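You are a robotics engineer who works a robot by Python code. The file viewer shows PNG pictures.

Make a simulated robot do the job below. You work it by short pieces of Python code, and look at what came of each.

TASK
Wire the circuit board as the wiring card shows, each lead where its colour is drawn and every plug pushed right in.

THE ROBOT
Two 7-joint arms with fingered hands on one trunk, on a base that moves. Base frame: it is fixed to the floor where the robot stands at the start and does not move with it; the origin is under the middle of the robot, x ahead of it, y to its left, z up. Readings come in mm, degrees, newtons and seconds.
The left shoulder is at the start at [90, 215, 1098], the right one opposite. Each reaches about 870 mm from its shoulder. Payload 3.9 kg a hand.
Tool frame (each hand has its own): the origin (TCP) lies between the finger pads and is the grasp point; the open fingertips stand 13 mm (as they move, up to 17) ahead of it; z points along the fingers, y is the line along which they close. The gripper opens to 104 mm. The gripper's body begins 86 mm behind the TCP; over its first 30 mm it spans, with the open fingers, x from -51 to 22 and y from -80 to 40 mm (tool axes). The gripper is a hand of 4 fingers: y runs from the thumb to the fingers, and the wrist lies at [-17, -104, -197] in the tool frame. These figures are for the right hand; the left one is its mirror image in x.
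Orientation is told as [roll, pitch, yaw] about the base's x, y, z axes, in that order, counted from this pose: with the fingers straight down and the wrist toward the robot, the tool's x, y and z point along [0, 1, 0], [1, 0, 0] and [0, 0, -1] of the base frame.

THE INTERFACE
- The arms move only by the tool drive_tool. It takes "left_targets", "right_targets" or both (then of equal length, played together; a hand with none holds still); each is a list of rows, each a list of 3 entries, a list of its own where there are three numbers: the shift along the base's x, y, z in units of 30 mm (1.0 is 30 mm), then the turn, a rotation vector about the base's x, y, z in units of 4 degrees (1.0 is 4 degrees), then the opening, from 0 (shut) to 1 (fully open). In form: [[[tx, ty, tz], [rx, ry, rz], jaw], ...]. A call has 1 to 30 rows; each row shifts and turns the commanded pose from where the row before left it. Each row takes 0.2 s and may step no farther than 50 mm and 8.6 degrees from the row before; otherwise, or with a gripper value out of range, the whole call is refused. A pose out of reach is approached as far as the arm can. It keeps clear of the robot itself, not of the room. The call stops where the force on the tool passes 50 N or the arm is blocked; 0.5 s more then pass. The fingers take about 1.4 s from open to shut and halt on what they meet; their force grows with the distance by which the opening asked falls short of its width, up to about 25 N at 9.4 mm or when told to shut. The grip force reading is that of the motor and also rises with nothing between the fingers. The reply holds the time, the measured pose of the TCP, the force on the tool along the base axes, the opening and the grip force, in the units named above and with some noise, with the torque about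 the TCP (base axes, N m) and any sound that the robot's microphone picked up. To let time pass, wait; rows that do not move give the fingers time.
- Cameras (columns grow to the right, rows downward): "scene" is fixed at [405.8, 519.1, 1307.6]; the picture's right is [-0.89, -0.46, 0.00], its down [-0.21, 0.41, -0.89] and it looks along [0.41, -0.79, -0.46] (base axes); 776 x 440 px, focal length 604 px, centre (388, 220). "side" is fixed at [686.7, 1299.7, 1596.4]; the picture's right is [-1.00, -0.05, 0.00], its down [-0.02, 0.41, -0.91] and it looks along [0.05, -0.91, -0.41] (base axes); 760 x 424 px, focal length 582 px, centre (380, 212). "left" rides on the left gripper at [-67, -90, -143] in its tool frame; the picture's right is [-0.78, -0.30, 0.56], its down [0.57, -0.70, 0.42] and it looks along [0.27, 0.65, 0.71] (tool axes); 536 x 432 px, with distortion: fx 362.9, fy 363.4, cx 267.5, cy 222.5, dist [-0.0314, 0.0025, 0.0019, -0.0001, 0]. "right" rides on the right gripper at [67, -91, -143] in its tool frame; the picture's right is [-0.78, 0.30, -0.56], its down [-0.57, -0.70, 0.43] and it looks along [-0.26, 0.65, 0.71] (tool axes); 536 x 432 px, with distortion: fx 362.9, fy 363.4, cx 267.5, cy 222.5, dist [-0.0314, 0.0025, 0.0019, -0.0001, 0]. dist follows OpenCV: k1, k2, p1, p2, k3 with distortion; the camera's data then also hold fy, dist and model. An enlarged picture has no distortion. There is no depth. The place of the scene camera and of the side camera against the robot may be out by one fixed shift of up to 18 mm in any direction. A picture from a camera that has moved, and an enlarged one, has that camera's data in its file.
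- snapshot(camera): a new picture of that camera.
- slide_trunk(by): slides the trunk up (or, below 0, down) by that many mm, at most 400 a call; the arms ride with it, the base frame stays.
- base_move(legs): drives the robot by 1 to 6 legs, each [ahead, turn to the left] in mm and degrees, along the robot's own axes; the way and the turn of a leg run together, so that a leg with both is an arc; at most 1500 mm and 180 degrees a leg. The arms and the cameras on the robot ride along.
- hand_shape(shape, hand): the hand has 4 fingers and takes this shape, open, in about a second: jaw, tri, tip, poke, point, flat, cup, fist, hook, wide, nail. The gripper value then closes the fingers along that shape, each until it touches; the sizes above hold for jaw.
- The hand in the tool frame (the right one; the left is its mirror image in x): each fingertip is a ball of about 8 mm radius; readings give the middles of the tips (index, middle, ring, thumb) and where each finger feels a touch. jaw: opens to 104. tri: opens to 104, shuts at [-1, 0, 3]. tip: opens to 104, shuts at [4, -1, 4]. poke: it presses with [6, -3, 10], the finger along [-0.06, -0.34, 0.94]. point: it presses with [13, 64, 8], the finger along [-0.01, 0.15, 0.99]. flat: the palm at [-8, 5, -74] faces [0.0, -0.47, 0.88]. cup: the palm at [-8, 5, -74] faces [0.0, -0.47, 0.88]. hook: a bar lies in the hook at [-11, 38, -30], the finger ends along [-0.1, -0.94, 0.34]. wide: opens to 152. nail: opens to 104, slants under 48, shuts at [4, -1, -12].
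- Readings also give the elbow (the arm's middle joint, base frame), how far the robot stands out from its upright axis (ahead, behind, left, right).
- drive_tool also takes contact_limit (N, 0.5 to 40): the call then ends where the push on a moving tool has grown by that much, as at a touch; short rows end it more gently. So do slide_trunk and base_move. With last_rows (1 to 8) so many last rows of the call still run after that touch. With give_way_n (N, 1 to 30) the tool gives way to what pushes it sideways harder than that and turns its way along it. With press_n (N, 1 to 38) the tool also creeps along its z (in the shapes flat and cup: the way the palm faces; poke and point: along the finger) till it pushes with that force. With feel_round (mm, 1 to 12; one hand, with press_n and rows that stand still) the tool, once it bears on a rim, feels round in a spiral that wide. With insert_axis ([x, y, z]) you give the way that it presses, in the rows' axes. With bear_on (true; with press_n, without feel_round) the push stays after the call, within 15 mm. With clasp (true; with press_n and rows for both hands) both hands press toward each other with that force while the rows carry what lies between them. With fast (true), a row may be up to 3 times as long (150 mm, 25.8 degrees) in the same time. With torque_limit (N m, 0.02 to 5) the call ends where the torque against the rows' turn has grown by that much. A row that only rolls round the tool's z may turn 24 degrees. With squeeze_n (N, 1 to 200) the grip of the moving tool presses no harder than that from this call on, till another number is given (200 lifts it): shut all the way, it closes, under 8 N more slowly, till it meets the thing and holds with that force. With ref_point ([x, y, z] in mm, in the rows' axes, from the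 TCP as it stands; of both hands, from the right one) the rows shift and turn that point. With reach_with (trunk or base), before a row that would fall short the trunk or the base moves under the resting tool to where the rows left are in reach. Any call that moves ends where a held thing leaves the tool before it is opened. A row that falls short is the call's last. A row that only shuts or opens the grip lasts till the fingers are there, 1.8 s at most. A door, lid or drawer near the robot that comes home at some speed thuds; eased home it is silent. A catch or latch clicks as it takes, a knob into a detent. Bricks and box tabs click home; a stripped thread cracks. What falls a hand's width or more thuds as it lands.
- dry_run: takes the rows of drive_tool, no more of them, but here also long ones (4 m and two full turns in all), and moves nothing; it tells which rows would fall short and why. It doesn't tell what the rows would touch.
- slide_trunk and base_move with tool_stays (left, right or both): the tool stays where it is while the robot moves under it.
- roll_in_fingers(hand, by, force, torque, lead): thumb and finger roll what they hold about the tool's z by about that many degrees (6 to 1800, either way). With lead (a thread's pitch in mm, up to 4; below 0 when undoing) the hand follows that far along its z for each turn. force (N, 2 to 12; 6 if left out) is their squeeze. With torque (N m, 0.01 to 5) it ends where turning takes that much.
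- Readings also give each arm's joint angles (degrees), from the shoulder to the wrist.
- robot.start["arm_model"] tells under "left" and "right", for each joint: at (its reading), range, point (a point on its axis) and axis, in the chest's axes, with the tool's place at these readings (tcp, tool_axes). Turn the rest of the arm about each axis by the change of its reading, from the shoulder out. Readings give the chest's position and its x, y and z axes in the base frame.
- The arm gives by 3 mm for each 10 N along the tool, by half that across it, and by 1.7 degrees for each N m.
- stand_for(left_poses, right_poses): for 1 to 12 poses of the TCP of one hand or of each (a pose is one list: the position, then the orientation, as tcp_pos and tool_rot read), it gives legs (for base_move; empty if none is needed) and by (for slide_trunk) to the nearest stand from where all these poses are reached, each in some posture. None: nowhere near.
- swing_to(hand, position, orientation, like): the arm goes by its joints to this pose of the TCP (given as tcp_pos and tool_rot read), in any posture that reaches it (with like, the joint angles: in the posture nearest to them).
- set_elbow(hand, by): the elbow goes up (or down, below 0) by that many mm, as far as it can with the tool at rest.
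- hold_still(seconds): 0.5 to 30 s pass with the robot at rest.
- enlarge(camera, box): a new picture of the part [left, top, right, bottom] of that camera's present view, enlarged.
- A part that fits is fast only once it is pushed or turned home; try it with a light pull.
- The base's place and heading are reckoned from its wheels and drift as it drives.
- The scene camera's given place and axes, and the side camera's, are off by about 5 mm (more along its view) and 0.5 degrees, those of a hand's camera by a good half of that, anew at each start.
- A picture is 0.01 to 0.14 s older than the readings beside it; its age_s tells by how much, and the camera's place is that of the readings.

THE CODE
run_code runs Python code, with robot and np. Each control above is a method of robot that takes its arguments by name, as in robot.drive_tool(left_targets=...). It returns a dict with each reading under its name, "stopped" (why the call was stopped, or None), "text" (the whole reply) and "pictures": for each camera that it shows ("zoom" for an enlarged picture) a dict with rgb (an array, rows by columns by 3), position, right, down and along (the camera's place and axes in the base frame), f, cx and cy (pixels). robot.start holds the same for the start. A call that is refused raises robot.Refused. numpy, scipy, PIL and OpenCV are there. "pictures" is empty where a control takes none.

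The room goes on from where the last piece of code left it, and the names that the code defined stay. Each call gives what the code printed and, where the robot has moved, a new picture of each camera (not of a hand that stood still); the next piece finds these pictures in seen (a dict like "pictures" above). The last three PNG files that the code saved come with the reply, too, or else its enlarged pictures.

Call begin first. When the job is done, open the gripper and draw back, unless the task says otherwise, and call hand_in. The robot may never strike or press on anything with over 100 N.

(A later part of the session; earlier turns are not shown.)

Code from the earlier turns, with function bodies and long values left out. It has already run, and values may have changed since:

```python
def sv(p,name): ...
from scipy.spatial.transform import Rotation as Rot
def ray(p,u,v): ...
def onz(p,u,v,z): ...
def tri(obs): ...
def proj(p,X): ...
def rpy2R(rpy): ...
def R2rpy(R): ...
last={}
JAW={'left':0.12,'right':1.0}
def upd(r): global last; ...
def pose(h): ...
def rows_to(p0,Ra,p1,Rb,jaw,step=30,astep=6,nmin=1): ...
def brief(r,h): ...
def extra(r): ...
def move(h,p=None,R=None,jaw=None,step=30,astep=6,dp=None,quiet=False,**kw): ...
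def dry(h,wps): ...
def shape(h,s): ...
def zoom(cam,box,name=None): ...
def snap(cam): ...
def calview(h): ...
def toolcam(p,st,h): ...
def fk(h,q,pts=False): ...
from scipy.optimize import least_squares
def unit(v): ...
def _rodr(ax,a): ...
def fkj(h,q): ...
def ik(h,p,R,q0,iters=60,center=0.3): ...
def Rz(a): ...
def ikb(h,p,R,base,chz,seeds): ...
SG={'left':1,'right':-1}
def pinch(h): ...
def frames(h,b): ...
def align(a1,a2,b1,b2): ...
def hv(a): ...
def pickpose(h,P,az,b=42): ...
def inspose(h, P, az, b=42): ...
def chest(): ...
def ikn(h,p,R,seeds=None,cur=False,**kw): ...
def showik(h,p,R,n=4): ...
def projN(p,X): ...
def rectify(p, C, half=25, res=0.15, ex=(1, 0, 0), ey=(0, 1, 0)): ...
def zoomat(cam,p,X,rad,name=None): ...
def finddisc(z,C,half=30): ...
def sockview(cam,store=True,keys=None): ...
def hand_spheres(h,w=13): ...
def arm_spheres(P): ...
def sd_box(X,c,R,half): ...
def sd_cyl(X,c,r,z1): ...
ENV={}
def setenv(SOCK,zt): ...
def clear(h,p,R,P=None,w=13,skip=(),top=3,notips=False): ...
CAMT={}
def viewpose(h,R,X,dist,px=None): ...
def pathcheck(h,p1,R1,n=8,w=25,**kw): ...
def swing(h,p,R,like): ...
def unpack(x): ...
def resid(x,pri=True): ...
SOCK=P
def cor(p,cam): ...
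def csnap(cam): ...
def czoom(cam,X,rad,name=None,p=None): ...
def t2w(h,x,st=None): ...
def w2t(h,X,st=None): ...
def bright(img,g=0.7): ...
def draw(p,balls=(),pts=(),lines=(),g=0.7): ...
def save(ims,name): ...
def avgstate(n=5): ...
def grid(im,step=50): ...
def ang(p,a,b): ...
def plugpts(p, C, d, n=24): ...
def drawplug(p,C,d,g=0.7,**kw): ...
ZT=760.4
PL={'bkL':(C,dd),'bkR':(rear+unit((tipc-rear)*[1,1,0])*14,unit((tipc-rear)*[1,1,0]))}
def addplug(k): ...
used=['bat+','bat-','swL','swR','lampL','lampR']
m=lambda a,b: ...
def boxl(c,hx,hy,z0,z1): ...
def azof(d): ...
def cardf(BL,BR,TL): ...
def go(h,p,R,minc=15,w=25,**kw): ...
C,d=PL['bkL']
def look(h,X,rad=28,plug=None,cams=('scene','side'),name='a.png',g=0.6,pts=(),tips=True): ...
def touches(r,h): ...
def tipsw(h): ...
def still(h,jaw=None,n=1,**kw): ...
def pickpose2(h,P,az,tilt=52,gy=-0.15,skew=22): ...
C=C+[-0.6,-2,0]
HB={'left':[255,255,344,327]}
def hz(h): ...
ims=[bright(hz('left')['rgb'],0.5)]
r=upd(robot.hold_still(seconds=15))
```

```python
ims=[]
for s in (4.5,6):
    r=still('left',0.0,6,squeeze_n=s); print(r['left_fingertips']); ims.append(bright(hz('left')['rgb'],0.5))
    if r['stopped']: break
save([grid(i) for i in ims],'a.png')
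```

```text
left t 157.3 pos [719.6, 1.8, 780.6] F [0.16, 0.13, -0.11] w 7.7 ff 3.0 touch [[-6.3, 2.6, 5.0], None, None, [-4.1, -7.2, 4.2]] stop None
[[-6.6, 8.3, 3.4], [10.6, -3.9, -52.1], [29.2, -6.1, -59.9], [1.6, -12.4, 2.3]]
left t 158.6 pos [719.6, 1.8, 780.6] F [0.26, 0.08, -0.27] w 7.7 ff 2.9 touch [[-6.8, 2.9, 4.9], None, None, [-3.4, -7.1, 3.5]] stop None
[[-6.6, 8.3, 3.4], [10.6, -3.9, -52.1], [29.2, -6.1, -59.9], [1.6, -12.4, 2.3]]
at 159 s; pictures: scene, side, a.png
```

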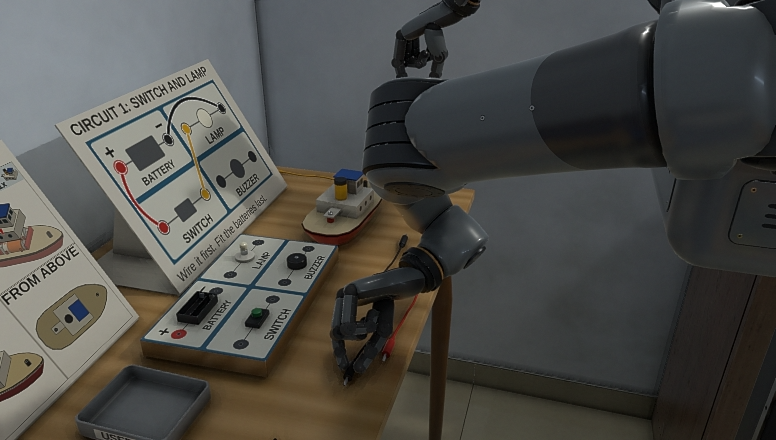

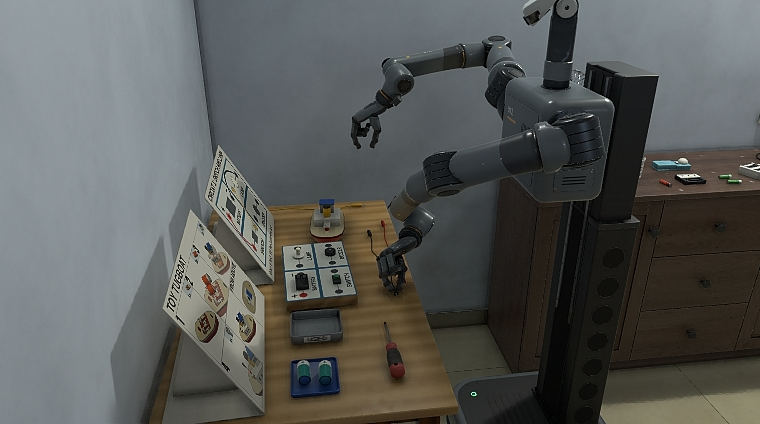

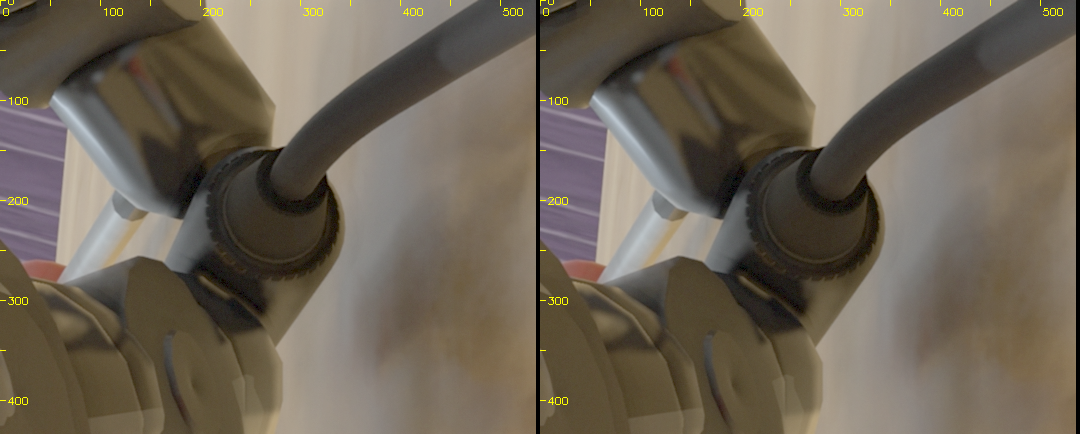

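```python
HELD={}
p0,Ra=pose('left'); HELD['left']=(w2t('left',C+[0.8,0.5,5.5]),Ra.T@d); print(HELD)
def heldw(h):
    c,dt=HELD[h]; return t2w(h,c),pose(h)[1]@dt
def plugpose(h,Cw,az,tiltdown=90):
    # pose with the held plug's middle at Cw, pin tilted down by tiltdown; az = way the fingers point when the pin is straight down
    c,dt=HELD[h]; g=np.array([0,0,1.]); g=unit(g-dt*(g@dt))
    a=np.radians(tiltdown); dw=-hv(az)*np.cos(a)+np.array([0,0,-1.])*np.sin(a); gw=hv(az)*np.sin(a)+np.array([0,0,-1.])*np.cos(a)
    R=align(dt,g,dw,gw); return np.array(Cw)-R@c,R
move('left',dp=[3,-10,30],step=8,quiet=True)
p,R=plugpose('left',[732,-40,835],-75,45); print(p,R2rpy(R))
r=go('left',p,R,step=12,astep=4,w=8)
Z=look('left',heldw('left')[0],plug=heldw('left'),rad=30)
```

```text
{'left': (array([-2.64, -1.59,  9.75]), array([0.6 , 0.23, 0.77]))}
[731.94 -37.77 844.98] [ 4.73 -1.85 36.26]
path ((40.8, 'table', 'thumb'), 9, array([ 104.,   20., -113.,  100., -113.,   75.,  -49.])) | every row is in reach
   > left_touch: [[-6.3, 1.9, 5.2], -, -, [-3.5, -7.4, 3.9]]
   > left joints allow a turn about the tool's z of: [80.0, -270.0]
left t 162.7 pos [733.3, -36.7, 845.3] rot [4.9, -1.7, 36.4] F [0.1, 0.7, 0.3] w 7.7 ff 3.3 stop None
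at 163 s; pictures: scene, left, side, a.png, b.png
```

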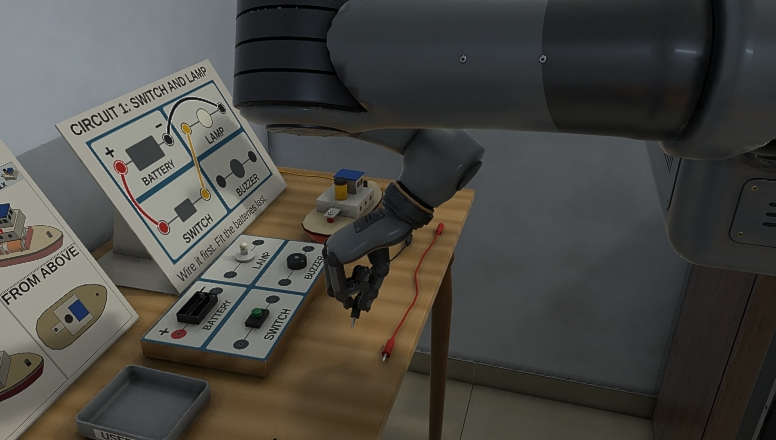

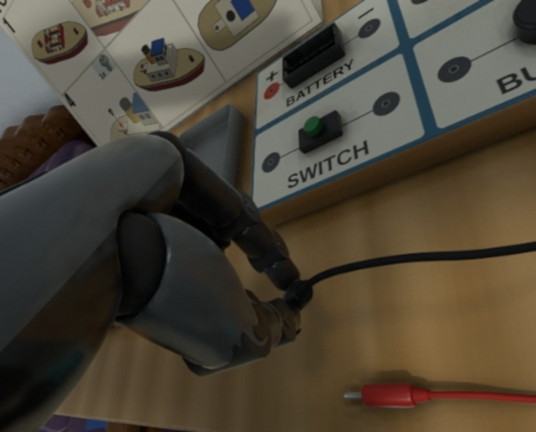

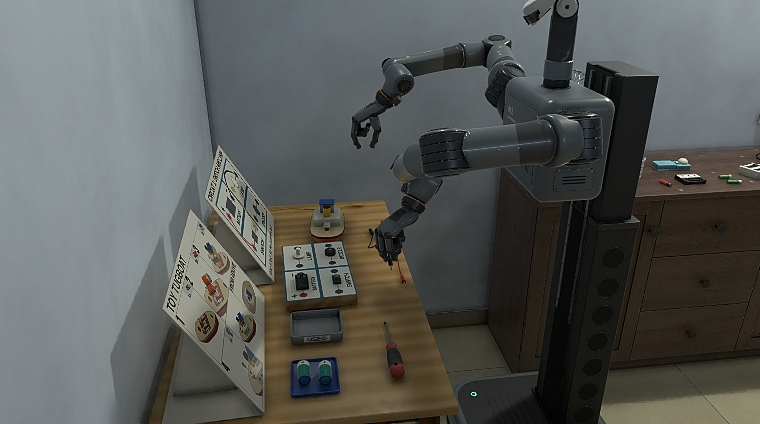

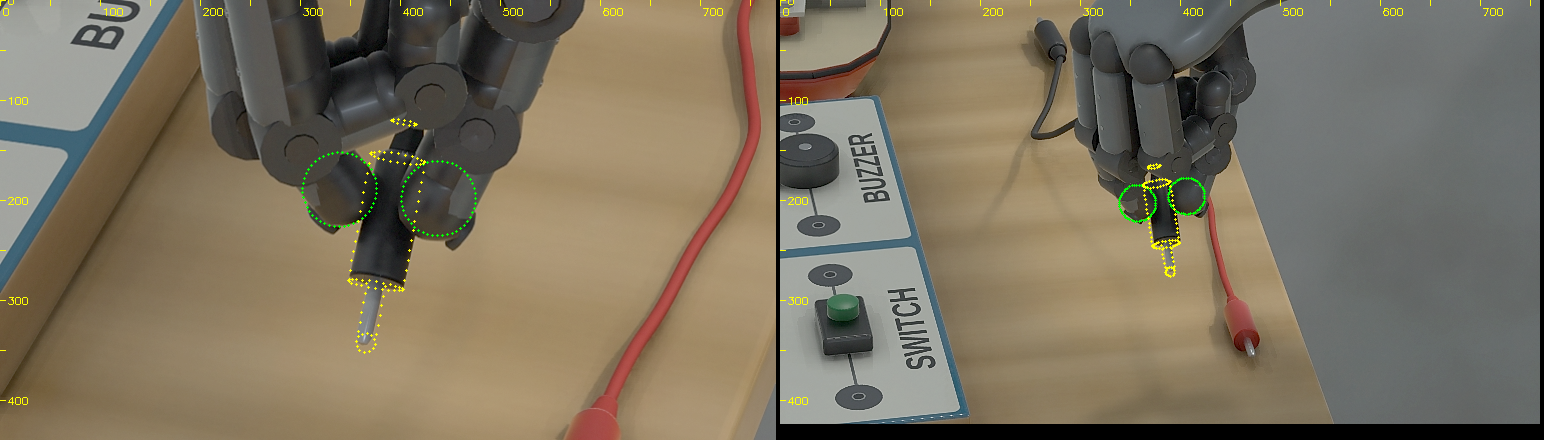

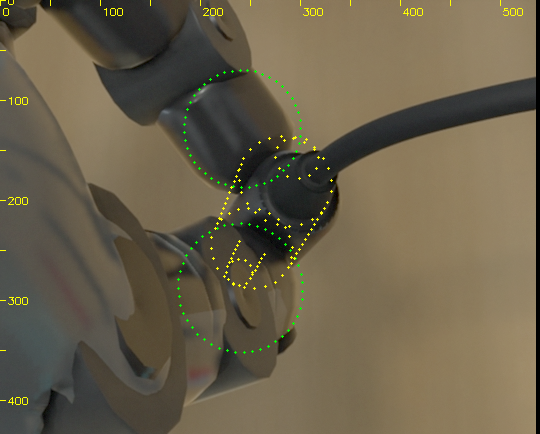

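```python
p,R=plugpose('left',[742,-60,830],-65,90); print(p,R2rpy(R))
r=go('left',p,R,step=12,astep=4,w=8)
print(last['left_joint angles'],last['left_elbow'])
Z=look('left',heldw('left')[0],plug=heldw('left'),rad=30)
C2,d2=PL['bkR']
z1=czoom('right',C2,35); z2=czoom('scene',C2,35); z3=czoom('side',C2,35)
save([grid(drawplug(z,C2,d2)) for z in (z1,z2)],'c.png')
```

```text
[738.85 -52.   835.52] [-37.93  13.5   41.67]
path ((65.9, 'table', 'ring'), 11, array([  84.,   43., -105.,  119., -153.,   60.,  -13.])) | every row is in reach
   > left_touch: [[-6.7, 1.7, 4.9], -, -, [-3.2, -7.5, 4.5]]
   > left joints allow a turn about the tool's z of: [10.0, -360.0]
left t 165.5 pos [737.9, -50.0, 835.5] rot [-37.8, 13.5, 41.4] F [-0.3, -0.5, -0.1] w 7.7 ff 2.6 stop None
[72.3, 47.4, -94.7, 119.4, -155.0, 62.3, -23.5] [555.7, 299.0, 1177.4]
at 165 s; pictures: scene, left, side, a.png, b.png, c.png
```

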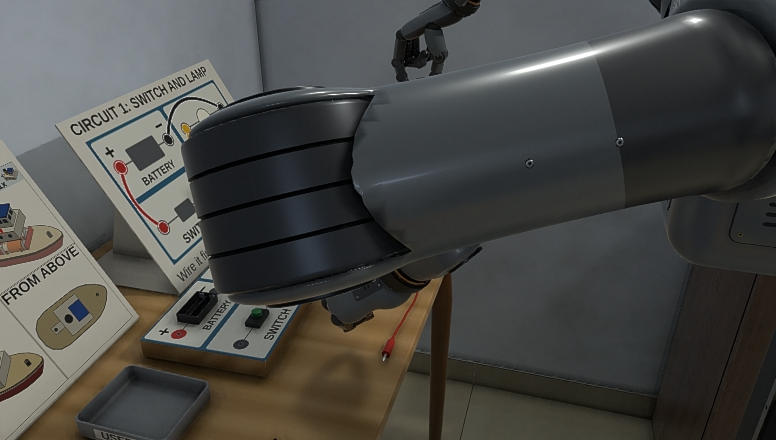

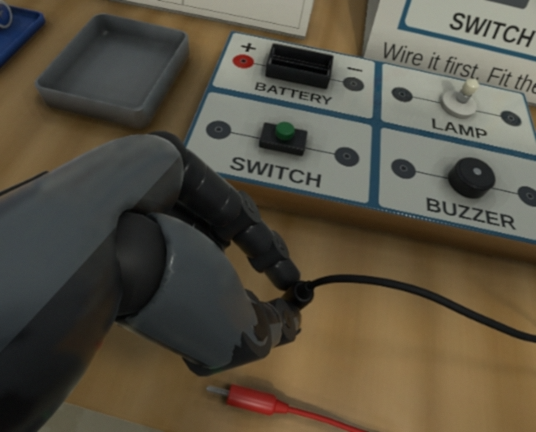

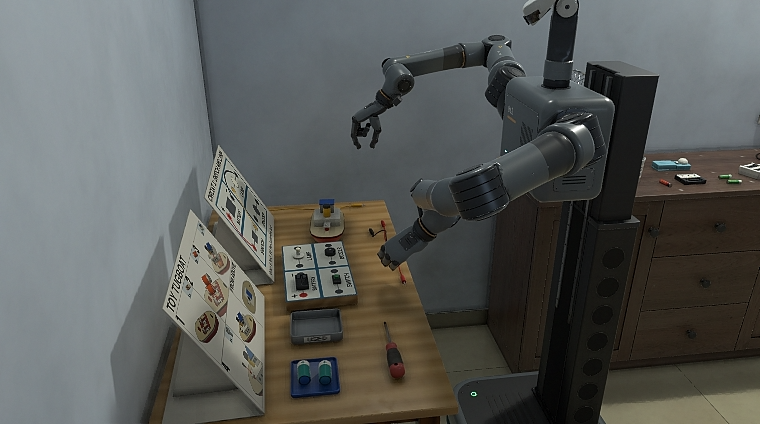

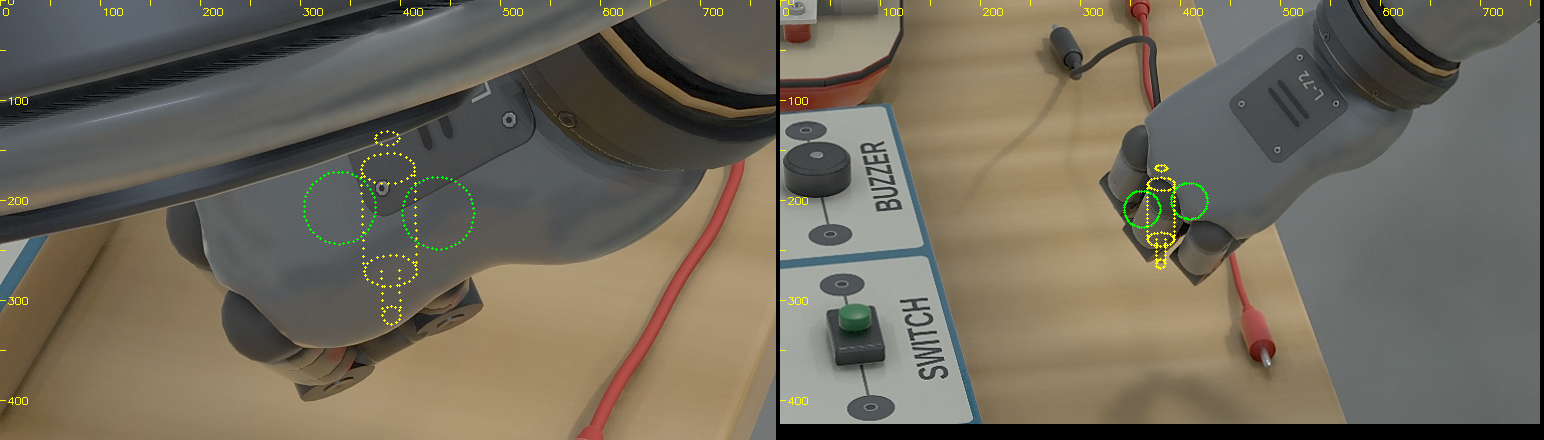

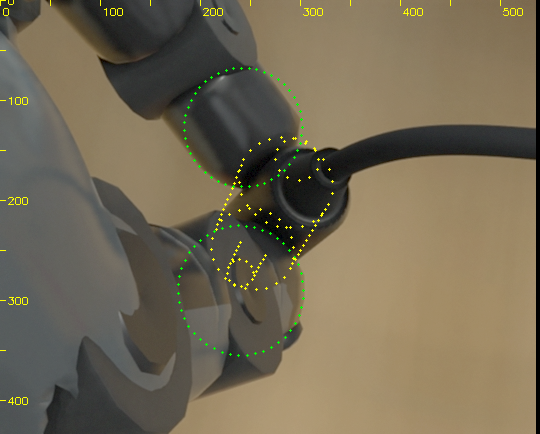

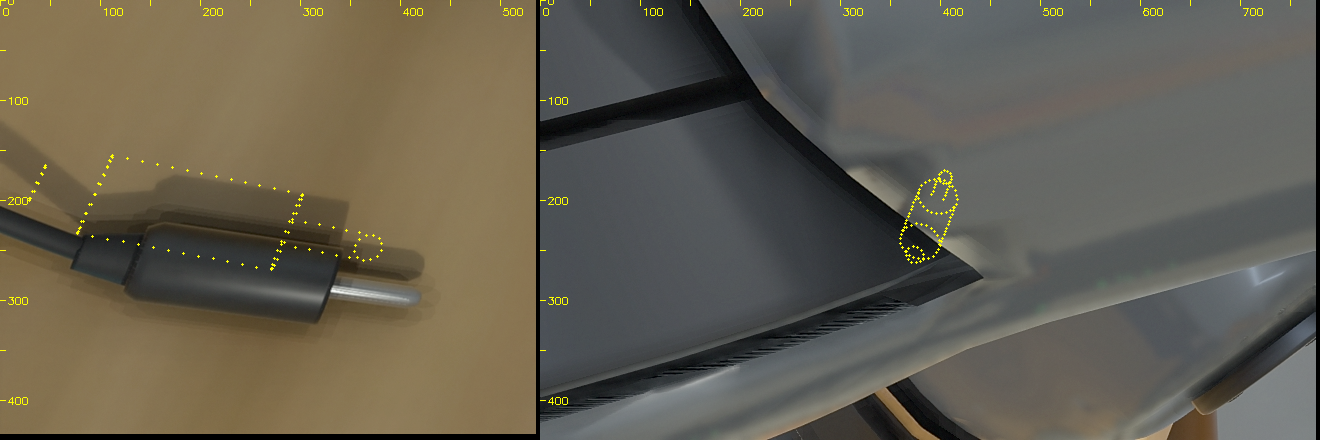

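```python
for az in (-125,-115,-105,-95,-45,-35,-25,-15,-5,5):
    p,R=plugpose('left',SOCK['bat-']+[0,0,14],az); o=ikn('left',p,R,cur=True)
    print(az,clear('left',p,R,w=8),[(round(m),q.round(0),P_[3].round(0)) for m,q,P_ in o])
# right camera poses that look at the socket from the right
def campose(h,X,azc,el,dist,roll=0,px=None):
    # camera looks at X along azimuth azc, downward by el
    if px is None: px=(420,220) if h=='left' else (115,220)
    o,Rc=CAMT[h]; dc=Rc@unit([(px[0]-267.5)/363,(px[1]-222.5)/363,1])
    dw=hv(azc)*np.cos(np.radians(el))+np.array([0,0,-np.sin(np.radians(el))])
    R=align(dc,np.array([0,0,1.]),dw,np.array([0,0,-1.])); R=Rot.from_rotvec(dw*np.radians(roll)).as_matrix()@R
    return np.array(X)-dw*dist-R@o,R
for azc in (70,90,110):
  for el in (20,30):
    for roll in (-60,-30,0,30,60):
        p,R=campose('right',SOCK['bat-']+[0,0,15],azc,el,340,roll); o=ikn('right',p,R,cur=True)
        if o: print(azc,el,roll,p.round(0),R2rpy(R).round(0),clear('right',p,R,o[0][2],top=1),round(o[0][0]),o[0][1].round(0))
```

```text
-125 [(5.9, 'bat', 'thumb'), (11.1, 'board', 'index'), (29.2, 'card2', 'palm')] []
-115 [(6.6, 'bat', 'thumb'), (11.1, 'board', 'index'), (34.0, 'card2', 'ring')] []
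-105 [(7.3, 'bat', 'thumb'), (10.3, 'board', 'ring'), (40.2, 'table', 'ring')] [(3, array([  90.,    7., -144.,   33., -153.,  -30.,   -9.]), array([ 627.,  109., 1182.]))]
-95 [(4.2, 'bat', 'ring'), (10.3, 'board', 'ring'), (40.2, 'table', 'ring')] [(1, array([  96.,    8., -146.,   45., -147.,  -19.,   -6.]), array([ 630.,  108., 1212.]))]
-45 [(-3.5, 'bat', 'ring'), (10.3, 'board', 'ring'), (37.1, 'sw', 'ring')] [(37, array([  84.,   21., -106.,   61., -127.,   45.,  -27.]), array([ 621.,  170., 1185.]))]
-35 [(1.3, 'bat', 'index'), (10.3, 'board', 'ring'), (31.1, 'sw', 'ring')] [(39, array([  86.,   16., -107.,   58., -124.,   52.,  -19.]), array([ 625.,  146., 1184.]))]
-25 [(0.8, 'bat', 'index'), (10.3, 'board', 'ring'), (27.3, 'sw', 'ring')] [(34, array([  86.,   11., -107.,   52., -121.,   59.,  -13.]), array([ 626.,  122., 1177.]))]
-15 [(0.6, 'bat', 'index'), (10.3, 'board', 'ring'), (20.6, 'sw', 'ring')] [(28, array([  85.,    5., -106.,   44., -118.,   65.,  -10.]), array([ 624.,   96., 1166.]))]
-5 [(0.6, 'bat', 'index'), (10.3, 'board', 'ring'), (15.9, 'sw', 'ring')] [(21, array([  83.,   -2., -104.,   33., -116.,   71.,   -8.]), array([ 617.,   63., 1150.]))]
5 [(0.8, 'bat', 'index'), (10.3, 'board', 'ring'), (13.2, 'sw', 'ring')] [(2, array([  79.,  -17.,  -95.,    4., -121.,   73.,  -14.]), array([ 586.,   -6., 1122.]))]
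70 20 -60 [ 958. -178.  928.] [-56. -20. 117.] [(77.6, 'boat', 'cam')] 0 [  71.   73.  -94.   82. -157.  -42. -172.]
70 20 -30 [ 981. -196.  902.] [-30. -36.  94.] [(76.5, 'boat', 'wrist')] 21 [  76.   65. -109.   67. -142.  -50. -151.]
70 20 0 [ 987. -212.  867.] [  6. -40.  61.] [(38.6, 'boat', 'wrist')] 29 [  73.   59. -113.   56. -135.  -53. -124.]
70 30 -60 [ 966. -156.  951.] [-48. -13. 115.] [(120.0, 'boat', 'cam')] 8 [  93.   69. -115.   84. -155.  -36. -164.]
70 30 -30 [ 988. -178.  928.] [-25. -27.  92.] [(103.5, 'lamp', 'index')] 19 [  91.   63. -120.   72. -145.  -41. -141.]
90 20 -60 [1009. -174.  928.] [-56. -20. 137.] [(49.1, 'boat', 'cam')] 5 [  79.   43. -119.   30. -147.  -84. -167.]
90 30 -60 [1009. -150.  951.] [-48. -13. 135.] [(104.1, 'boat', 'cam')] 10 [  90.   46. -125.   44. -152.  -73. -162.]
at 165 s; pictures: none, as the robot has not moved
```

```python
p,R=plugpose('left',[765,-55,870],-50); go('left',p,R,step=12,astep=4,w=8,quiet=True)
p,R=plugpose('left',[870,-45,875],-30); go('left',p,R,step=12,astep=4,w=8,quiet=True)
p,R=plugpose('left',SOCK['bat-']+[0,0,60],-25); go('left',p,R,step=10,astep=4,w=8)
print(last['left_joint angles'],last['left_elbow'])
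Z=look('left',heldw('left')[0]-[0,0,15],plug=heldw('left'),rad=45,pts=[SOCK['bat-']])
```

```text
path ((71.0, 'table', 'ring'), 10, array([  93.,   38., -105.,  117., -141.,   69.,   -2.])) | every row is in reach
   > left joints allow a turn about the tool's z of: [20.0, -360.0]
   > stopped in row 4 (left hand): the held thing left the tool; the commanded pose is now the measured one
path ((68.5, 'sw', 'index'), 19, array([  97.,   26., -107.,   90., -124.,   69.,    1.])) | every row is in reach
path ((44.2, 'bat', 'index'), 29, array([  91.,   16., -105.,   60., -119.,   62.,  -14.])) | every row is in reach
   > left joints allow a turn about the tool's z of: [70.0, -260.0]
left t 172.2 pos [964.1, -26.2, 855.0] rot [-38.0, 13.5, 81.7] F [0.0, 0.2, 0.1] w 0.0 ff 6.2 stop None
[74.2, 19.1, -79.4, 63.1, -142.3, 73.5, -23.3] [611.4, 171.3, 1142.8]
at 173 s; pictures: scene, left, side, a.png, b.png
```

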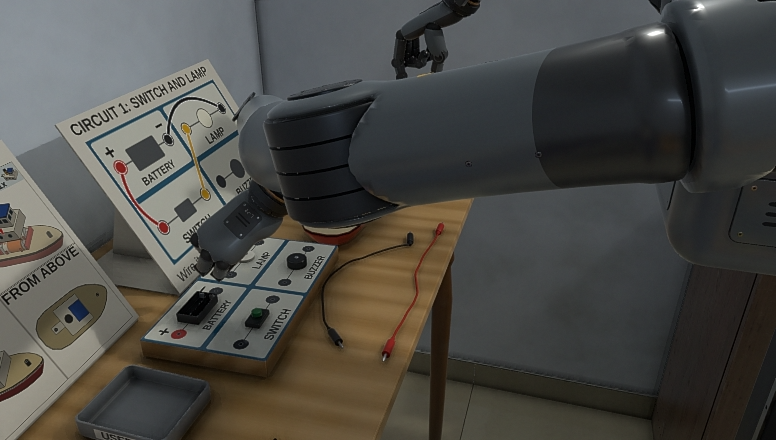

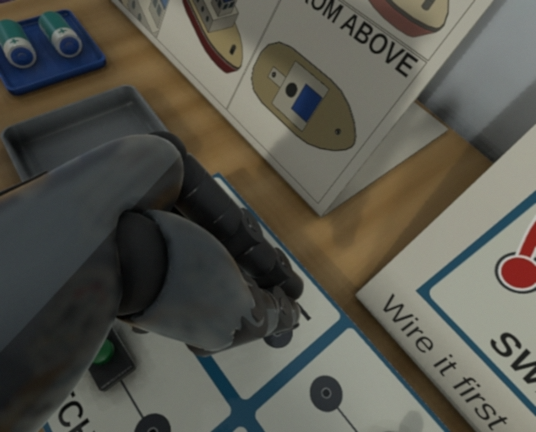

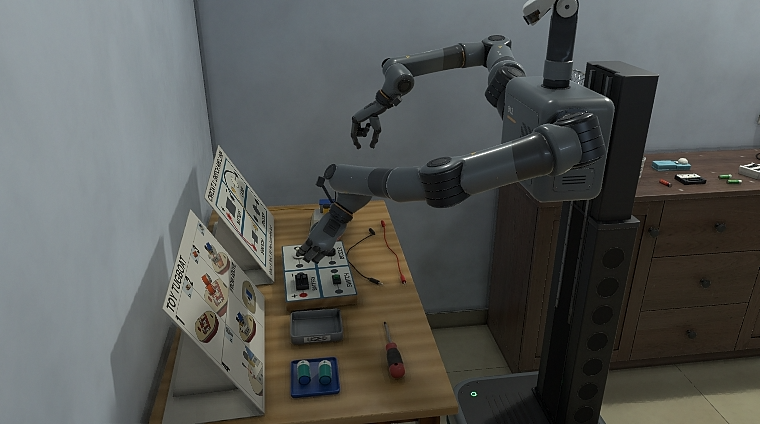

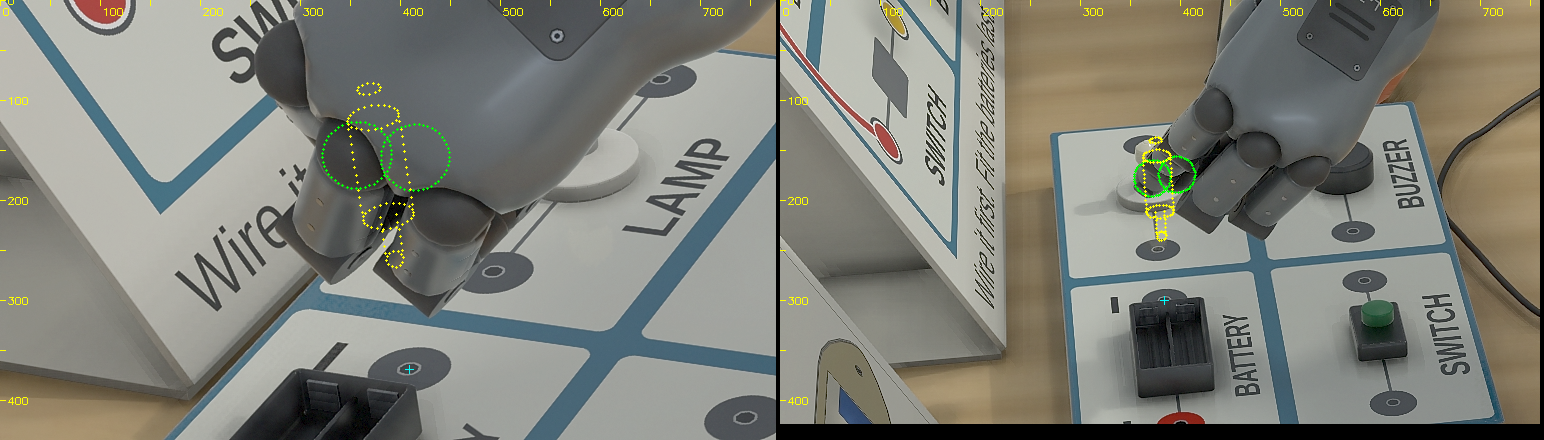

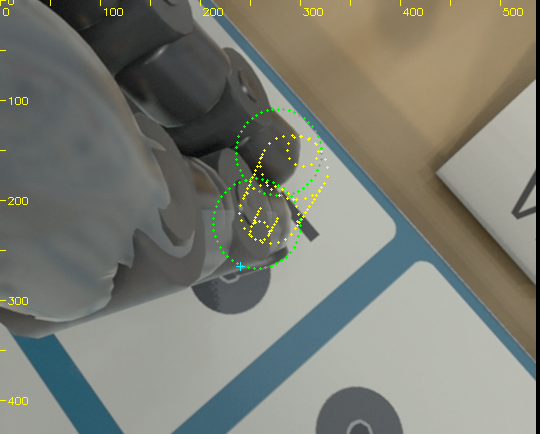

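```python
class Halt(Exception): pass
def go(h,p,R,minc=15,w=25,verbose=False,**kw):
    c=pathcheck(h,p,R,w=w); d=dry(h,[(p,R)])['text'].split('\n')[0]
    if verbose or c[0][0]<minc or not d.startswith('every'): print('path',c,'|',d)
    if c[0][0]<minc or not d.startswith('every'): raise Halt('not moved')
    kw.setdefault('quiet',True)
    r=move(h,p,R,**kw)
    if r['stopped'] or 'out of reach' in r['text']: brief(r,h); extra(r); raise Halt(str(r['stopped']))
    return r
go('left',pose('left')[0]+[-60,0,70],pose('left')[1],jaw=0.3)
go('left',np.array([760,-20,950.]),rpy2R([0,0,25]))
r=shape('left','tri'); print(r['left_fingertips'])
for j in (0.4,0.25,0.15,0.08):
    still('left',j,3,squeeze_n=200); print(last['left_fingertips'])
still('left',0.2,3)
T=t2w('left',last['left_fingertips'])
zs=czoom('scene',t2w('left',[10,0,-30]),60); zd=czoom('side',t2w('left',[10,0,-30]),60); zl=czoom('left',t2w('left',[0,0,0]),40)
save([grid(draw(z,balls=[(t,7.5) for t in T],g=0.55)) for z in (zs,zd)],'a.png'); save(draw(zl,balls=[(t,7.5) for t in T],g=0.55),'b.png')
```

```text
[[-12.2, 58.3, 3.4], [11.1, 54.5, 5.2], [29.0, -6.8, -54.4], [0.3, -58.5, 1.1]]
left t 182.3 pos [759.5, -20.5, 953.4] F [0.06, -0.05, -0.28] w 41.3 ff 0.1 touch None stop None
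[[-9.2, 29.0, 3.9], [10.2, 28.9, 4.0], [29.0, -6.8, -54.4], [-0.2, -29.6, 2.8]]
left t 183.6 pos [759.5, -20.6, 953.4] F [-0.11, 0.25, -0.03] w 27.3 ff 0.1 touch None stop None
[[-9.3, 20.2, 4.3], [10.8, 20.2, 4.2], [29.0, -6.8, -54.4], [-0.1, -22.6, 2.2]]
left t 185.3 pos [759.5, -20.6, 953.4] F [-0.06, -0.02, 0.01] w 16.6 ff 0.0 touch None stop None
[[-7.8, 15.2, 4.5], [11.3, 15.9, 3.2], [29.0, -6.8, -54.4], [0.0, -16.3, 3.4]]
left t 186.7 pos [759.5, -20.6, 953.4] F [-0.08, 0.07, -0.16] w 7.6 ff 0.1 touch None stop None
[[-8.3, 12.6, 3.5], [10.6, 12.6, 3.6], [29.0, -6.8, -54.4], [0.2, -12.8, 2.7]]
left t 187.9 pos [759.5, -20.6, 953.4] F [-0.1, 0.09, -0.12] w 19.6 ff 0.0 touch None stop None
at 188 s; pictures: scene, left, side, a.png, b.png
```

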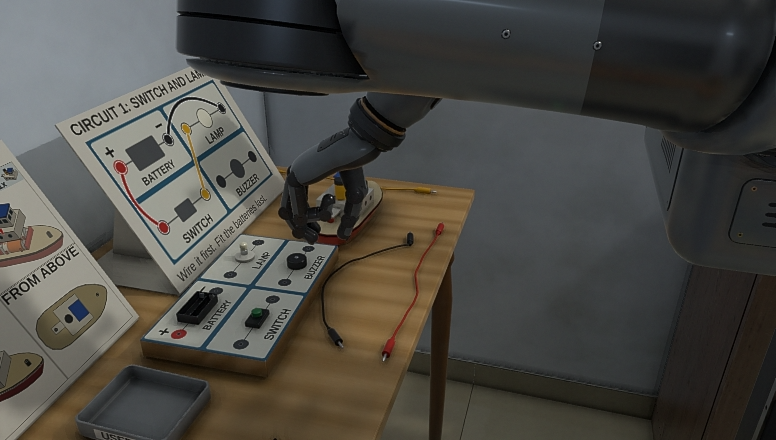

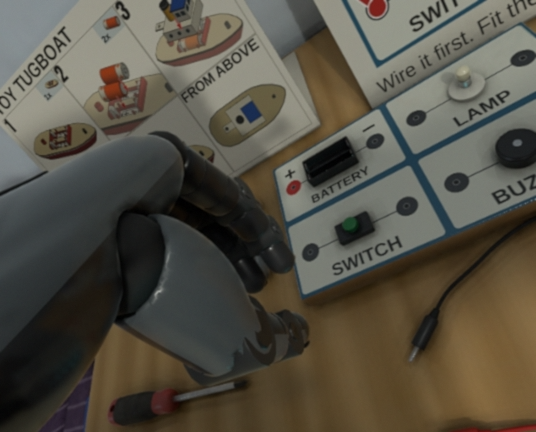

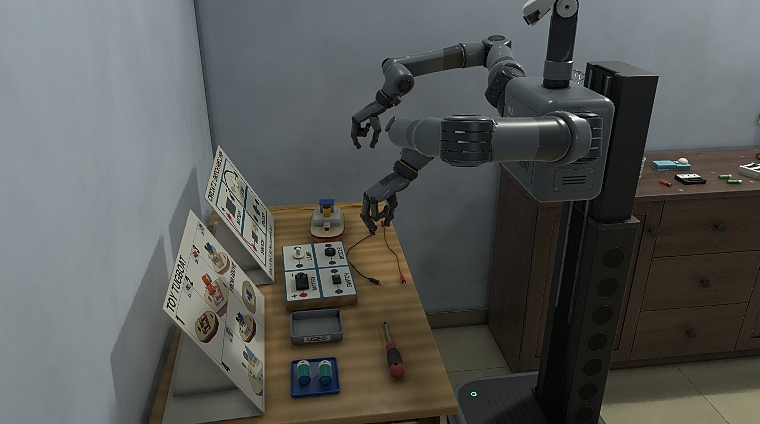

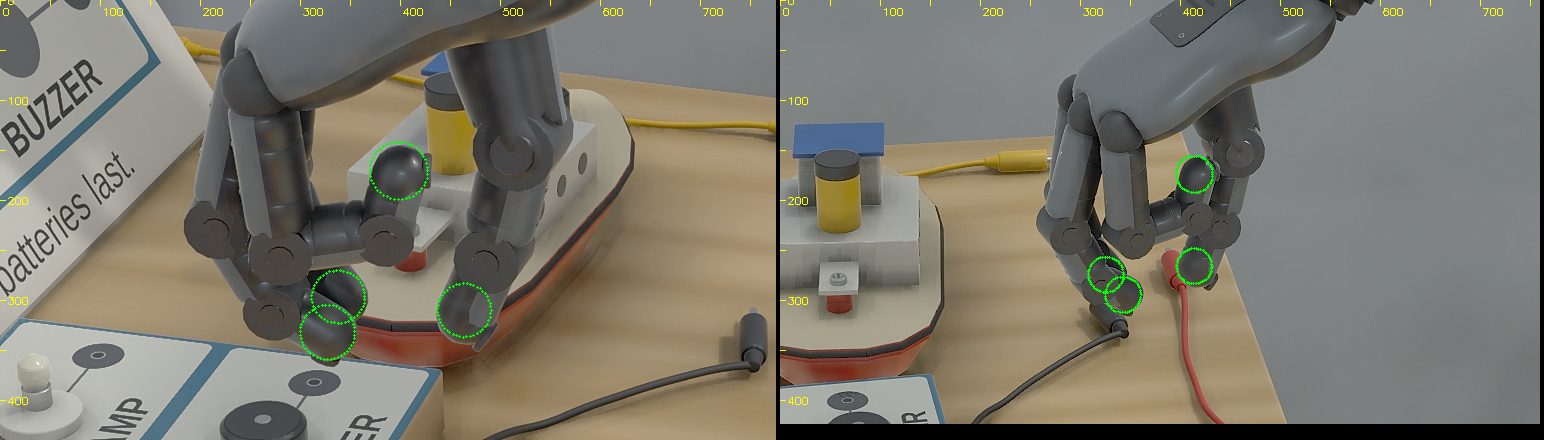

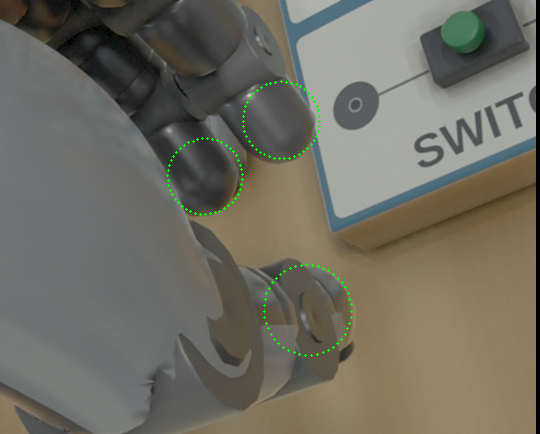

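```python
SHAPE={'left':'tri','right':'tip'}
def shape(h,s):
    r=upd(robot.hand_shape(shape=s,hand=h)); JAW[h]=1.0; SHAPE[h]=s; return r
def hand_spheres(h,w=13,sh=None):
    s=SG[h]; e=(w-13)/2; sh=sh or SHAPE[h]
    idx=lambda x:[(x,36,-84,11),(x,42+e*0.6,-36,11),(x,27+e,-11,10),(x*0.85,14+e,3.5,8)]
    thumb=[(0,-38,-95,18),(0,-34-e*.4,-50,15),(0,-24-e*.8,-16,10.5),(0,-14-e,2.5,8)]
    mid=[(11,38,-84,11),(11,32,-32,11),(11,3,-34,10),(11,-3,-46,9)]; index=idx(-11)
    if sh=='tri': mid=idx(12)
    if sh=='nail':
        index=[(-11,36,-84,11),(-11,46+e*0.6,-40,11),(-10,33+e,-15,10),(-8.5,14+e,-12.5,8)]; thumb=[(0,-38,-95,18),(0,-42-e*.4,-52,15),(0,-33-e*.8,-17,10.5),(0,-14-e,-13,8)]
    ch=[[(35,32,-84,11),(32,26,-36,11.5),(30,-2,-40,10.5),(30,-6.5,-53,9)],mid,index,thumb,
     [(-8,30,-92,16),(-5,-50,-130,22)],[(32,26,-92,16),(35,-50,-130,22)],[(12,30,-92,16),(17,-50,-130,24)],
     [(17,-72,-155,42),(17,-104,-197,45)],
     [(-20,-85,-160,10),(-67,-92,-148,18)]]
    S=[]
    for ci,c in enumerate(ch):
        for a,b in zip(c[:-1],c[1:]):
            a=np.array(a,float);b=np.array(b,float);n=max(2,int(np.linalg.norm(a[:3]-b[:3])/8)+1)
            for t in np.linspace(0,1,n): S.append(np.r_[a+(b-a)*t,ci])
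    S=np.array(S); S[:,0]*=s; return S
def trigrip(h,b=27,back=3):
    s=SG[h]; d=np.array([s*np.sin(np.radians(b)),0,np.cos(np.radians(b))]); return np.array([s*1.0,-0.5,3.5])+d*back,d
def plugpose(h,Cw,az,tiltdown=90,held=None):
    c,dt=held or HELD[h]; g=np.array([-SG[h],0,0.]); g=unit(g-dt*(g@dt))   # az: the way the index side faces
    a=np.radians(tiltdown); dw=-hv(az)*np.cos(a)+np.array([0,0,-1.])*np.sin(a); gw=hv(az)*np.sin(a)+np.array([0,0,-1.])*np.cos(a)
    R=align(dt,g,dw,gw); return np.array(Cw)-R@c,R
SHAPE['right']='tri'
for k in used: addplug(k)
for k in used:
    print('==',k)
    for h,azs in (('left',range(-120,31,15)),('right',range(15,166,15))):
        out=[]
        for az in azs:
            p,R=plugpose(h,SOCK[k]+[0,0,14],az,held=trigrip(h))
            c=clear(h,p,R,w=16,skip=('P'+k,'board'),top=2)
            if c[0][0]>0: out.append(f"{az}:{c[0][0]:.0f}{c[0][1]}")
        print('  ',h,' '.join(out))
print(clear(h,p,R,w=16))
for k in used: del ENV['P'+k]
SHAPE['right']='tip'
```

```text
== bat+
   left -120:1bat -105:2bat -90:5bat -75:8bat -60:11bat -45:8bat -30:5bat -15:3bat 0:2bat 15:1bat 30:2bat
   right 105:5bat 120:10bat 135:7bat 150:5bat 165:3bat
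== bat-
   left -120:5bat -105:7bat -90:10bat -75:4bat
   right 135:2bat
== swL
   left -120:12sw -105:14sw -90:16sw -75:20sw -60:23sw -45:20sw -30:17sw -15:15sw 0:13sw 15:13sw 30:13sw
   right 15:6sw 30:4sw 45:4sw 60:4sw 75:6sw 90:11sw 105:14sw 120:16sw 135:18sw 150:15sw 165:13sw
== swR
   left -120:15sw -105:18sw -90:16sw -75:14sw -60:11sw -45:6sw -30:4sw -15:4sw 0:4sw 15:6sw 30:10sw
   right 15:13sw 30:14sw 45:15sw 60:17sw 75:20sw 90:23sw 105:20sw 120:16sw 135:14sw 150:12sw 165:12sw
== lampL
   left -105:7Pbat- 30:3Pbat-
   right 15:7lamp 30:1lamp 105:0lamp 120:3lamp 135:12lamp 150:12lamp 165:8Pbat-
== lampR
   left -120:13lamp -105:11lamp -90:3lamp 0:2lamp 15:7lamp 30:8lamp
   right 15:13lamp 30:18lamp 45:20lamp 60:23lamp 75:26lamp 90:30lamp 105:27lamp 120:23lamp 135:20lamp 150:18lamp 165:12lamp
[(1.0, 'PlampR', 'thumb'), (4.8, 'board', 'mid'), (11.7, 'lamp', 'index')]
at 188 s; pictures: none, as the robot has not moved
```

```python
go('left',np.array([760,220,1020.]),rpy2R([0,0,5]))
X=np.array([872,-553,766.5])
z1=czoom('right',X,40); z2=czoom('scene',X,40); z3=czoom('side',X,40)
save([grid(bright(z1['rgb'])),grid(bright(z2['rgb']))],'a.png')
print(last['right_joint angles'])
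for yaw in (105,-75):
    print(yaw); showik('right',X+[0,0,0],rpy2R([0,0,yaw]))
```

```text
[109.0, 125.3, -115.2, 120.1, -100.4, 50.0, -148.2]
105
   19 [  36.   53.  -20.   31.   92.  -96. -122.] elb [ 626. -490. 1088.] wr [ 915. -649.  963.]
   8 [  49.   48.  -20.   10.   84.  -97. -133.] elb [ 666. -448. 1112.] wr [ 915. -649.  963.]
-75
   41 [  55.   82.  -90.   80. -123.   63.  -62.] elb [ 602. -551. 1203.] wr [ 829. -456.  963.]
   32 [  7.  14.  16.  84. -24. -83.  73.] elb [ 492. -385.  932.] wr [ 829. -456.  963.]
   20 [  16.   -2.   49.   96.  144.   76. -139.] elb [ 510. -314.  931.] wr [ 829. -456.  963.]
   13 [ 72. -10. 121.  78. -95. -32.  40.] elb [ 659. -190. 1095.] wr [ 829. -456.  963.]
at 190 s; pictures: scene, left, side, a.png
```

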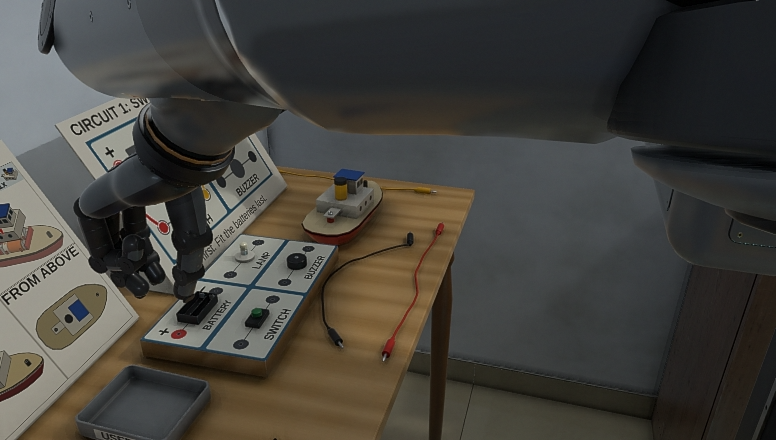

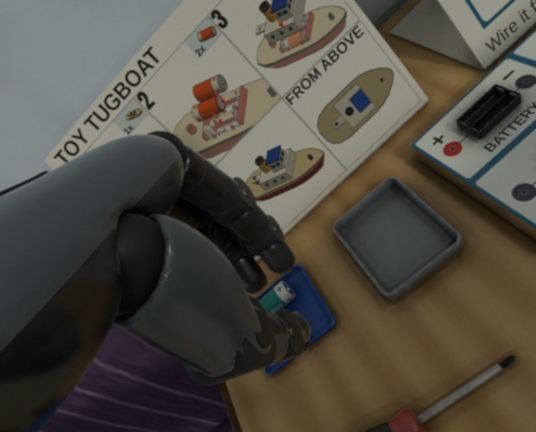

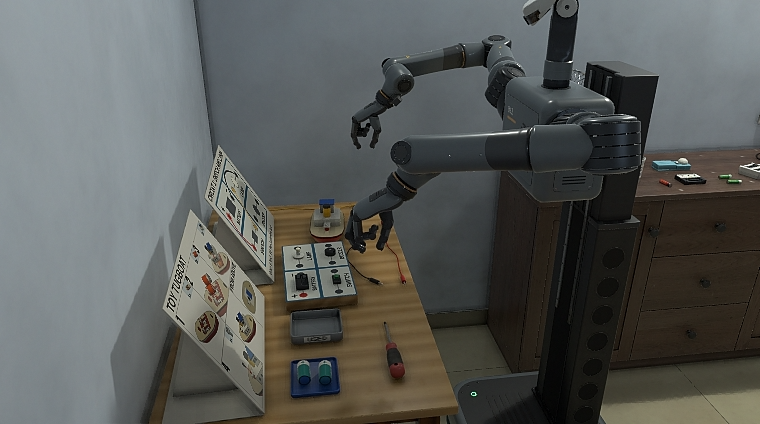

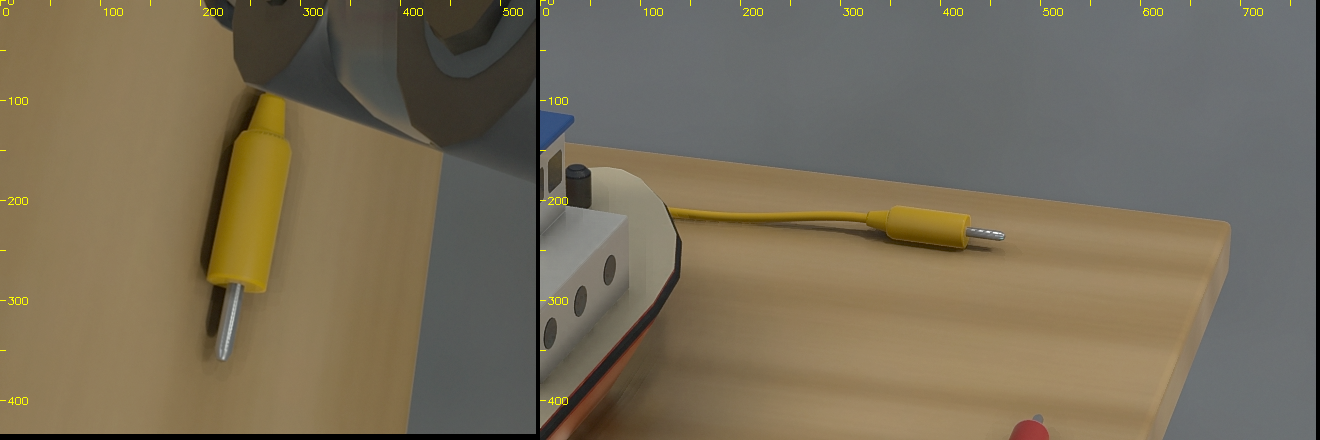

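```python
def fitplug(obs,C0,d0,zfix=None):
    # obs: (picture,u,v,s) with s = place along the axis from the body's middle
    C0=np.array(C0,float);d0=unit(d0);a=unit(np.cross(d0,[0.3,0.5,0.8]));b=np.cross(d0,a)
    def f(x):
        C=C0+x[:3];d=unit(d0+a*x[3]+b*x[4]);r=[]
        for p,u,v,s in obs:
            o,e=ray(p,u,v);X=C+d*s-o; r+=list(X-e*(X@e))
        if zfix is not None: r+=[3*(C[2]-zfix),60*d[2]]
        r+=list(x[:3]*0.02)+list(x[3:]*0.3)
        return r
    s=least_squares(f,np.zeros(5)); x=s.x; C=C0+x[:3];d=unit(d0+a*x[3]+b*x[4])
    print('fit',C,d,'az',round(azof(d),1),'res',np.linalg.norm(np.reshape(s.fun[:3*len(obs)],(-1,3)),axis=1)); return C,d
TIP,FRONT,REAR,COL=26.5,14,-14,-22
C,d=fitplug([(z1,222,352,TIP),(z1,236,284,FRONT),(z1,270,98,COL),(z2,460,236,TIP),(z2,328,218,COL)],X,[-1,-0.2,0],zfix=766.4)
save([drawplug(z1,C,d),drawplug(z2,C,d)],'a.png')
shape('right','nail'); still('right',0.24,2); print(last['right_fingertips'])
def nailpose(h,C,xdir,skew=12):
    # xdir: azimuth of the index side; the tips' line is set across the plug
    s=SG[h]; c=np.array([-4.3*s,-1,-12.5]); i=np.array([-s*np.cos(np.radians(skew)),-np.sin(np.radians(skew)),0])
    R=align(np.array([0,0,1.]),i,[0,0,-1],hv(xdir)); return np.array(C)-R@c,R
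pp,Rp=nailpose('right',C*[1,1,0]+[0,0,ZT+8.5],azof(-d)); print(pp,R2rpy(Rp),clear('right',pp,Rp,w=25))
go('right',np.array([850,-500,950.]),rpy2R([0,0,-45]),verbose=True)
go('right',pp+[0,0,30],Rp,verbose=True)
print(last['right_joint angles'])
Z=look('right',C+[0,0,14],plug=(C,d),rad=35,name='c.png',cams=('scene',))
```

```text
fit [ 871.23 -548.97  766.44] [-0.98 -0.18 -0.  ] az -169.5 res [0.76 0.6  0.6  0.81 1.11]
right t 193.4 pos [831.0, -419.8, 1028.9] F [-0.19, -0.02, -0.17] w 24.6 ff 0.0 touch None stop None
[[8.5, 18.7, -11.6], [-10.8, -2.9, -46.0], [-29.9, -6.8, -54.2], [0.1, -21.5, -12.6]]
[ 866.9  -549.85  756.4 ] [  0.    0.  -91.5] [(0.5, 'table', 'index'), (32.9, 'boat', 'thumb'), (222.4, 'card', 'cam')]
path ((150.2, 'boat', 'index'), 24, array([  59.,  111.,  -76.,  112., -118.,   62.,  -92.])) | every row is in reach
path ((30.5, 'table', 'index'), 34, array([  57.,   80.,  -90.,   77., -115.,   73.,  -54.])) | every row is in reach
[77.3, 75.8, -120.0, 75.6, -103.6, 63.9, -50.9]
at 198 s; pictures: scene, right, side, a.png, c.png
```

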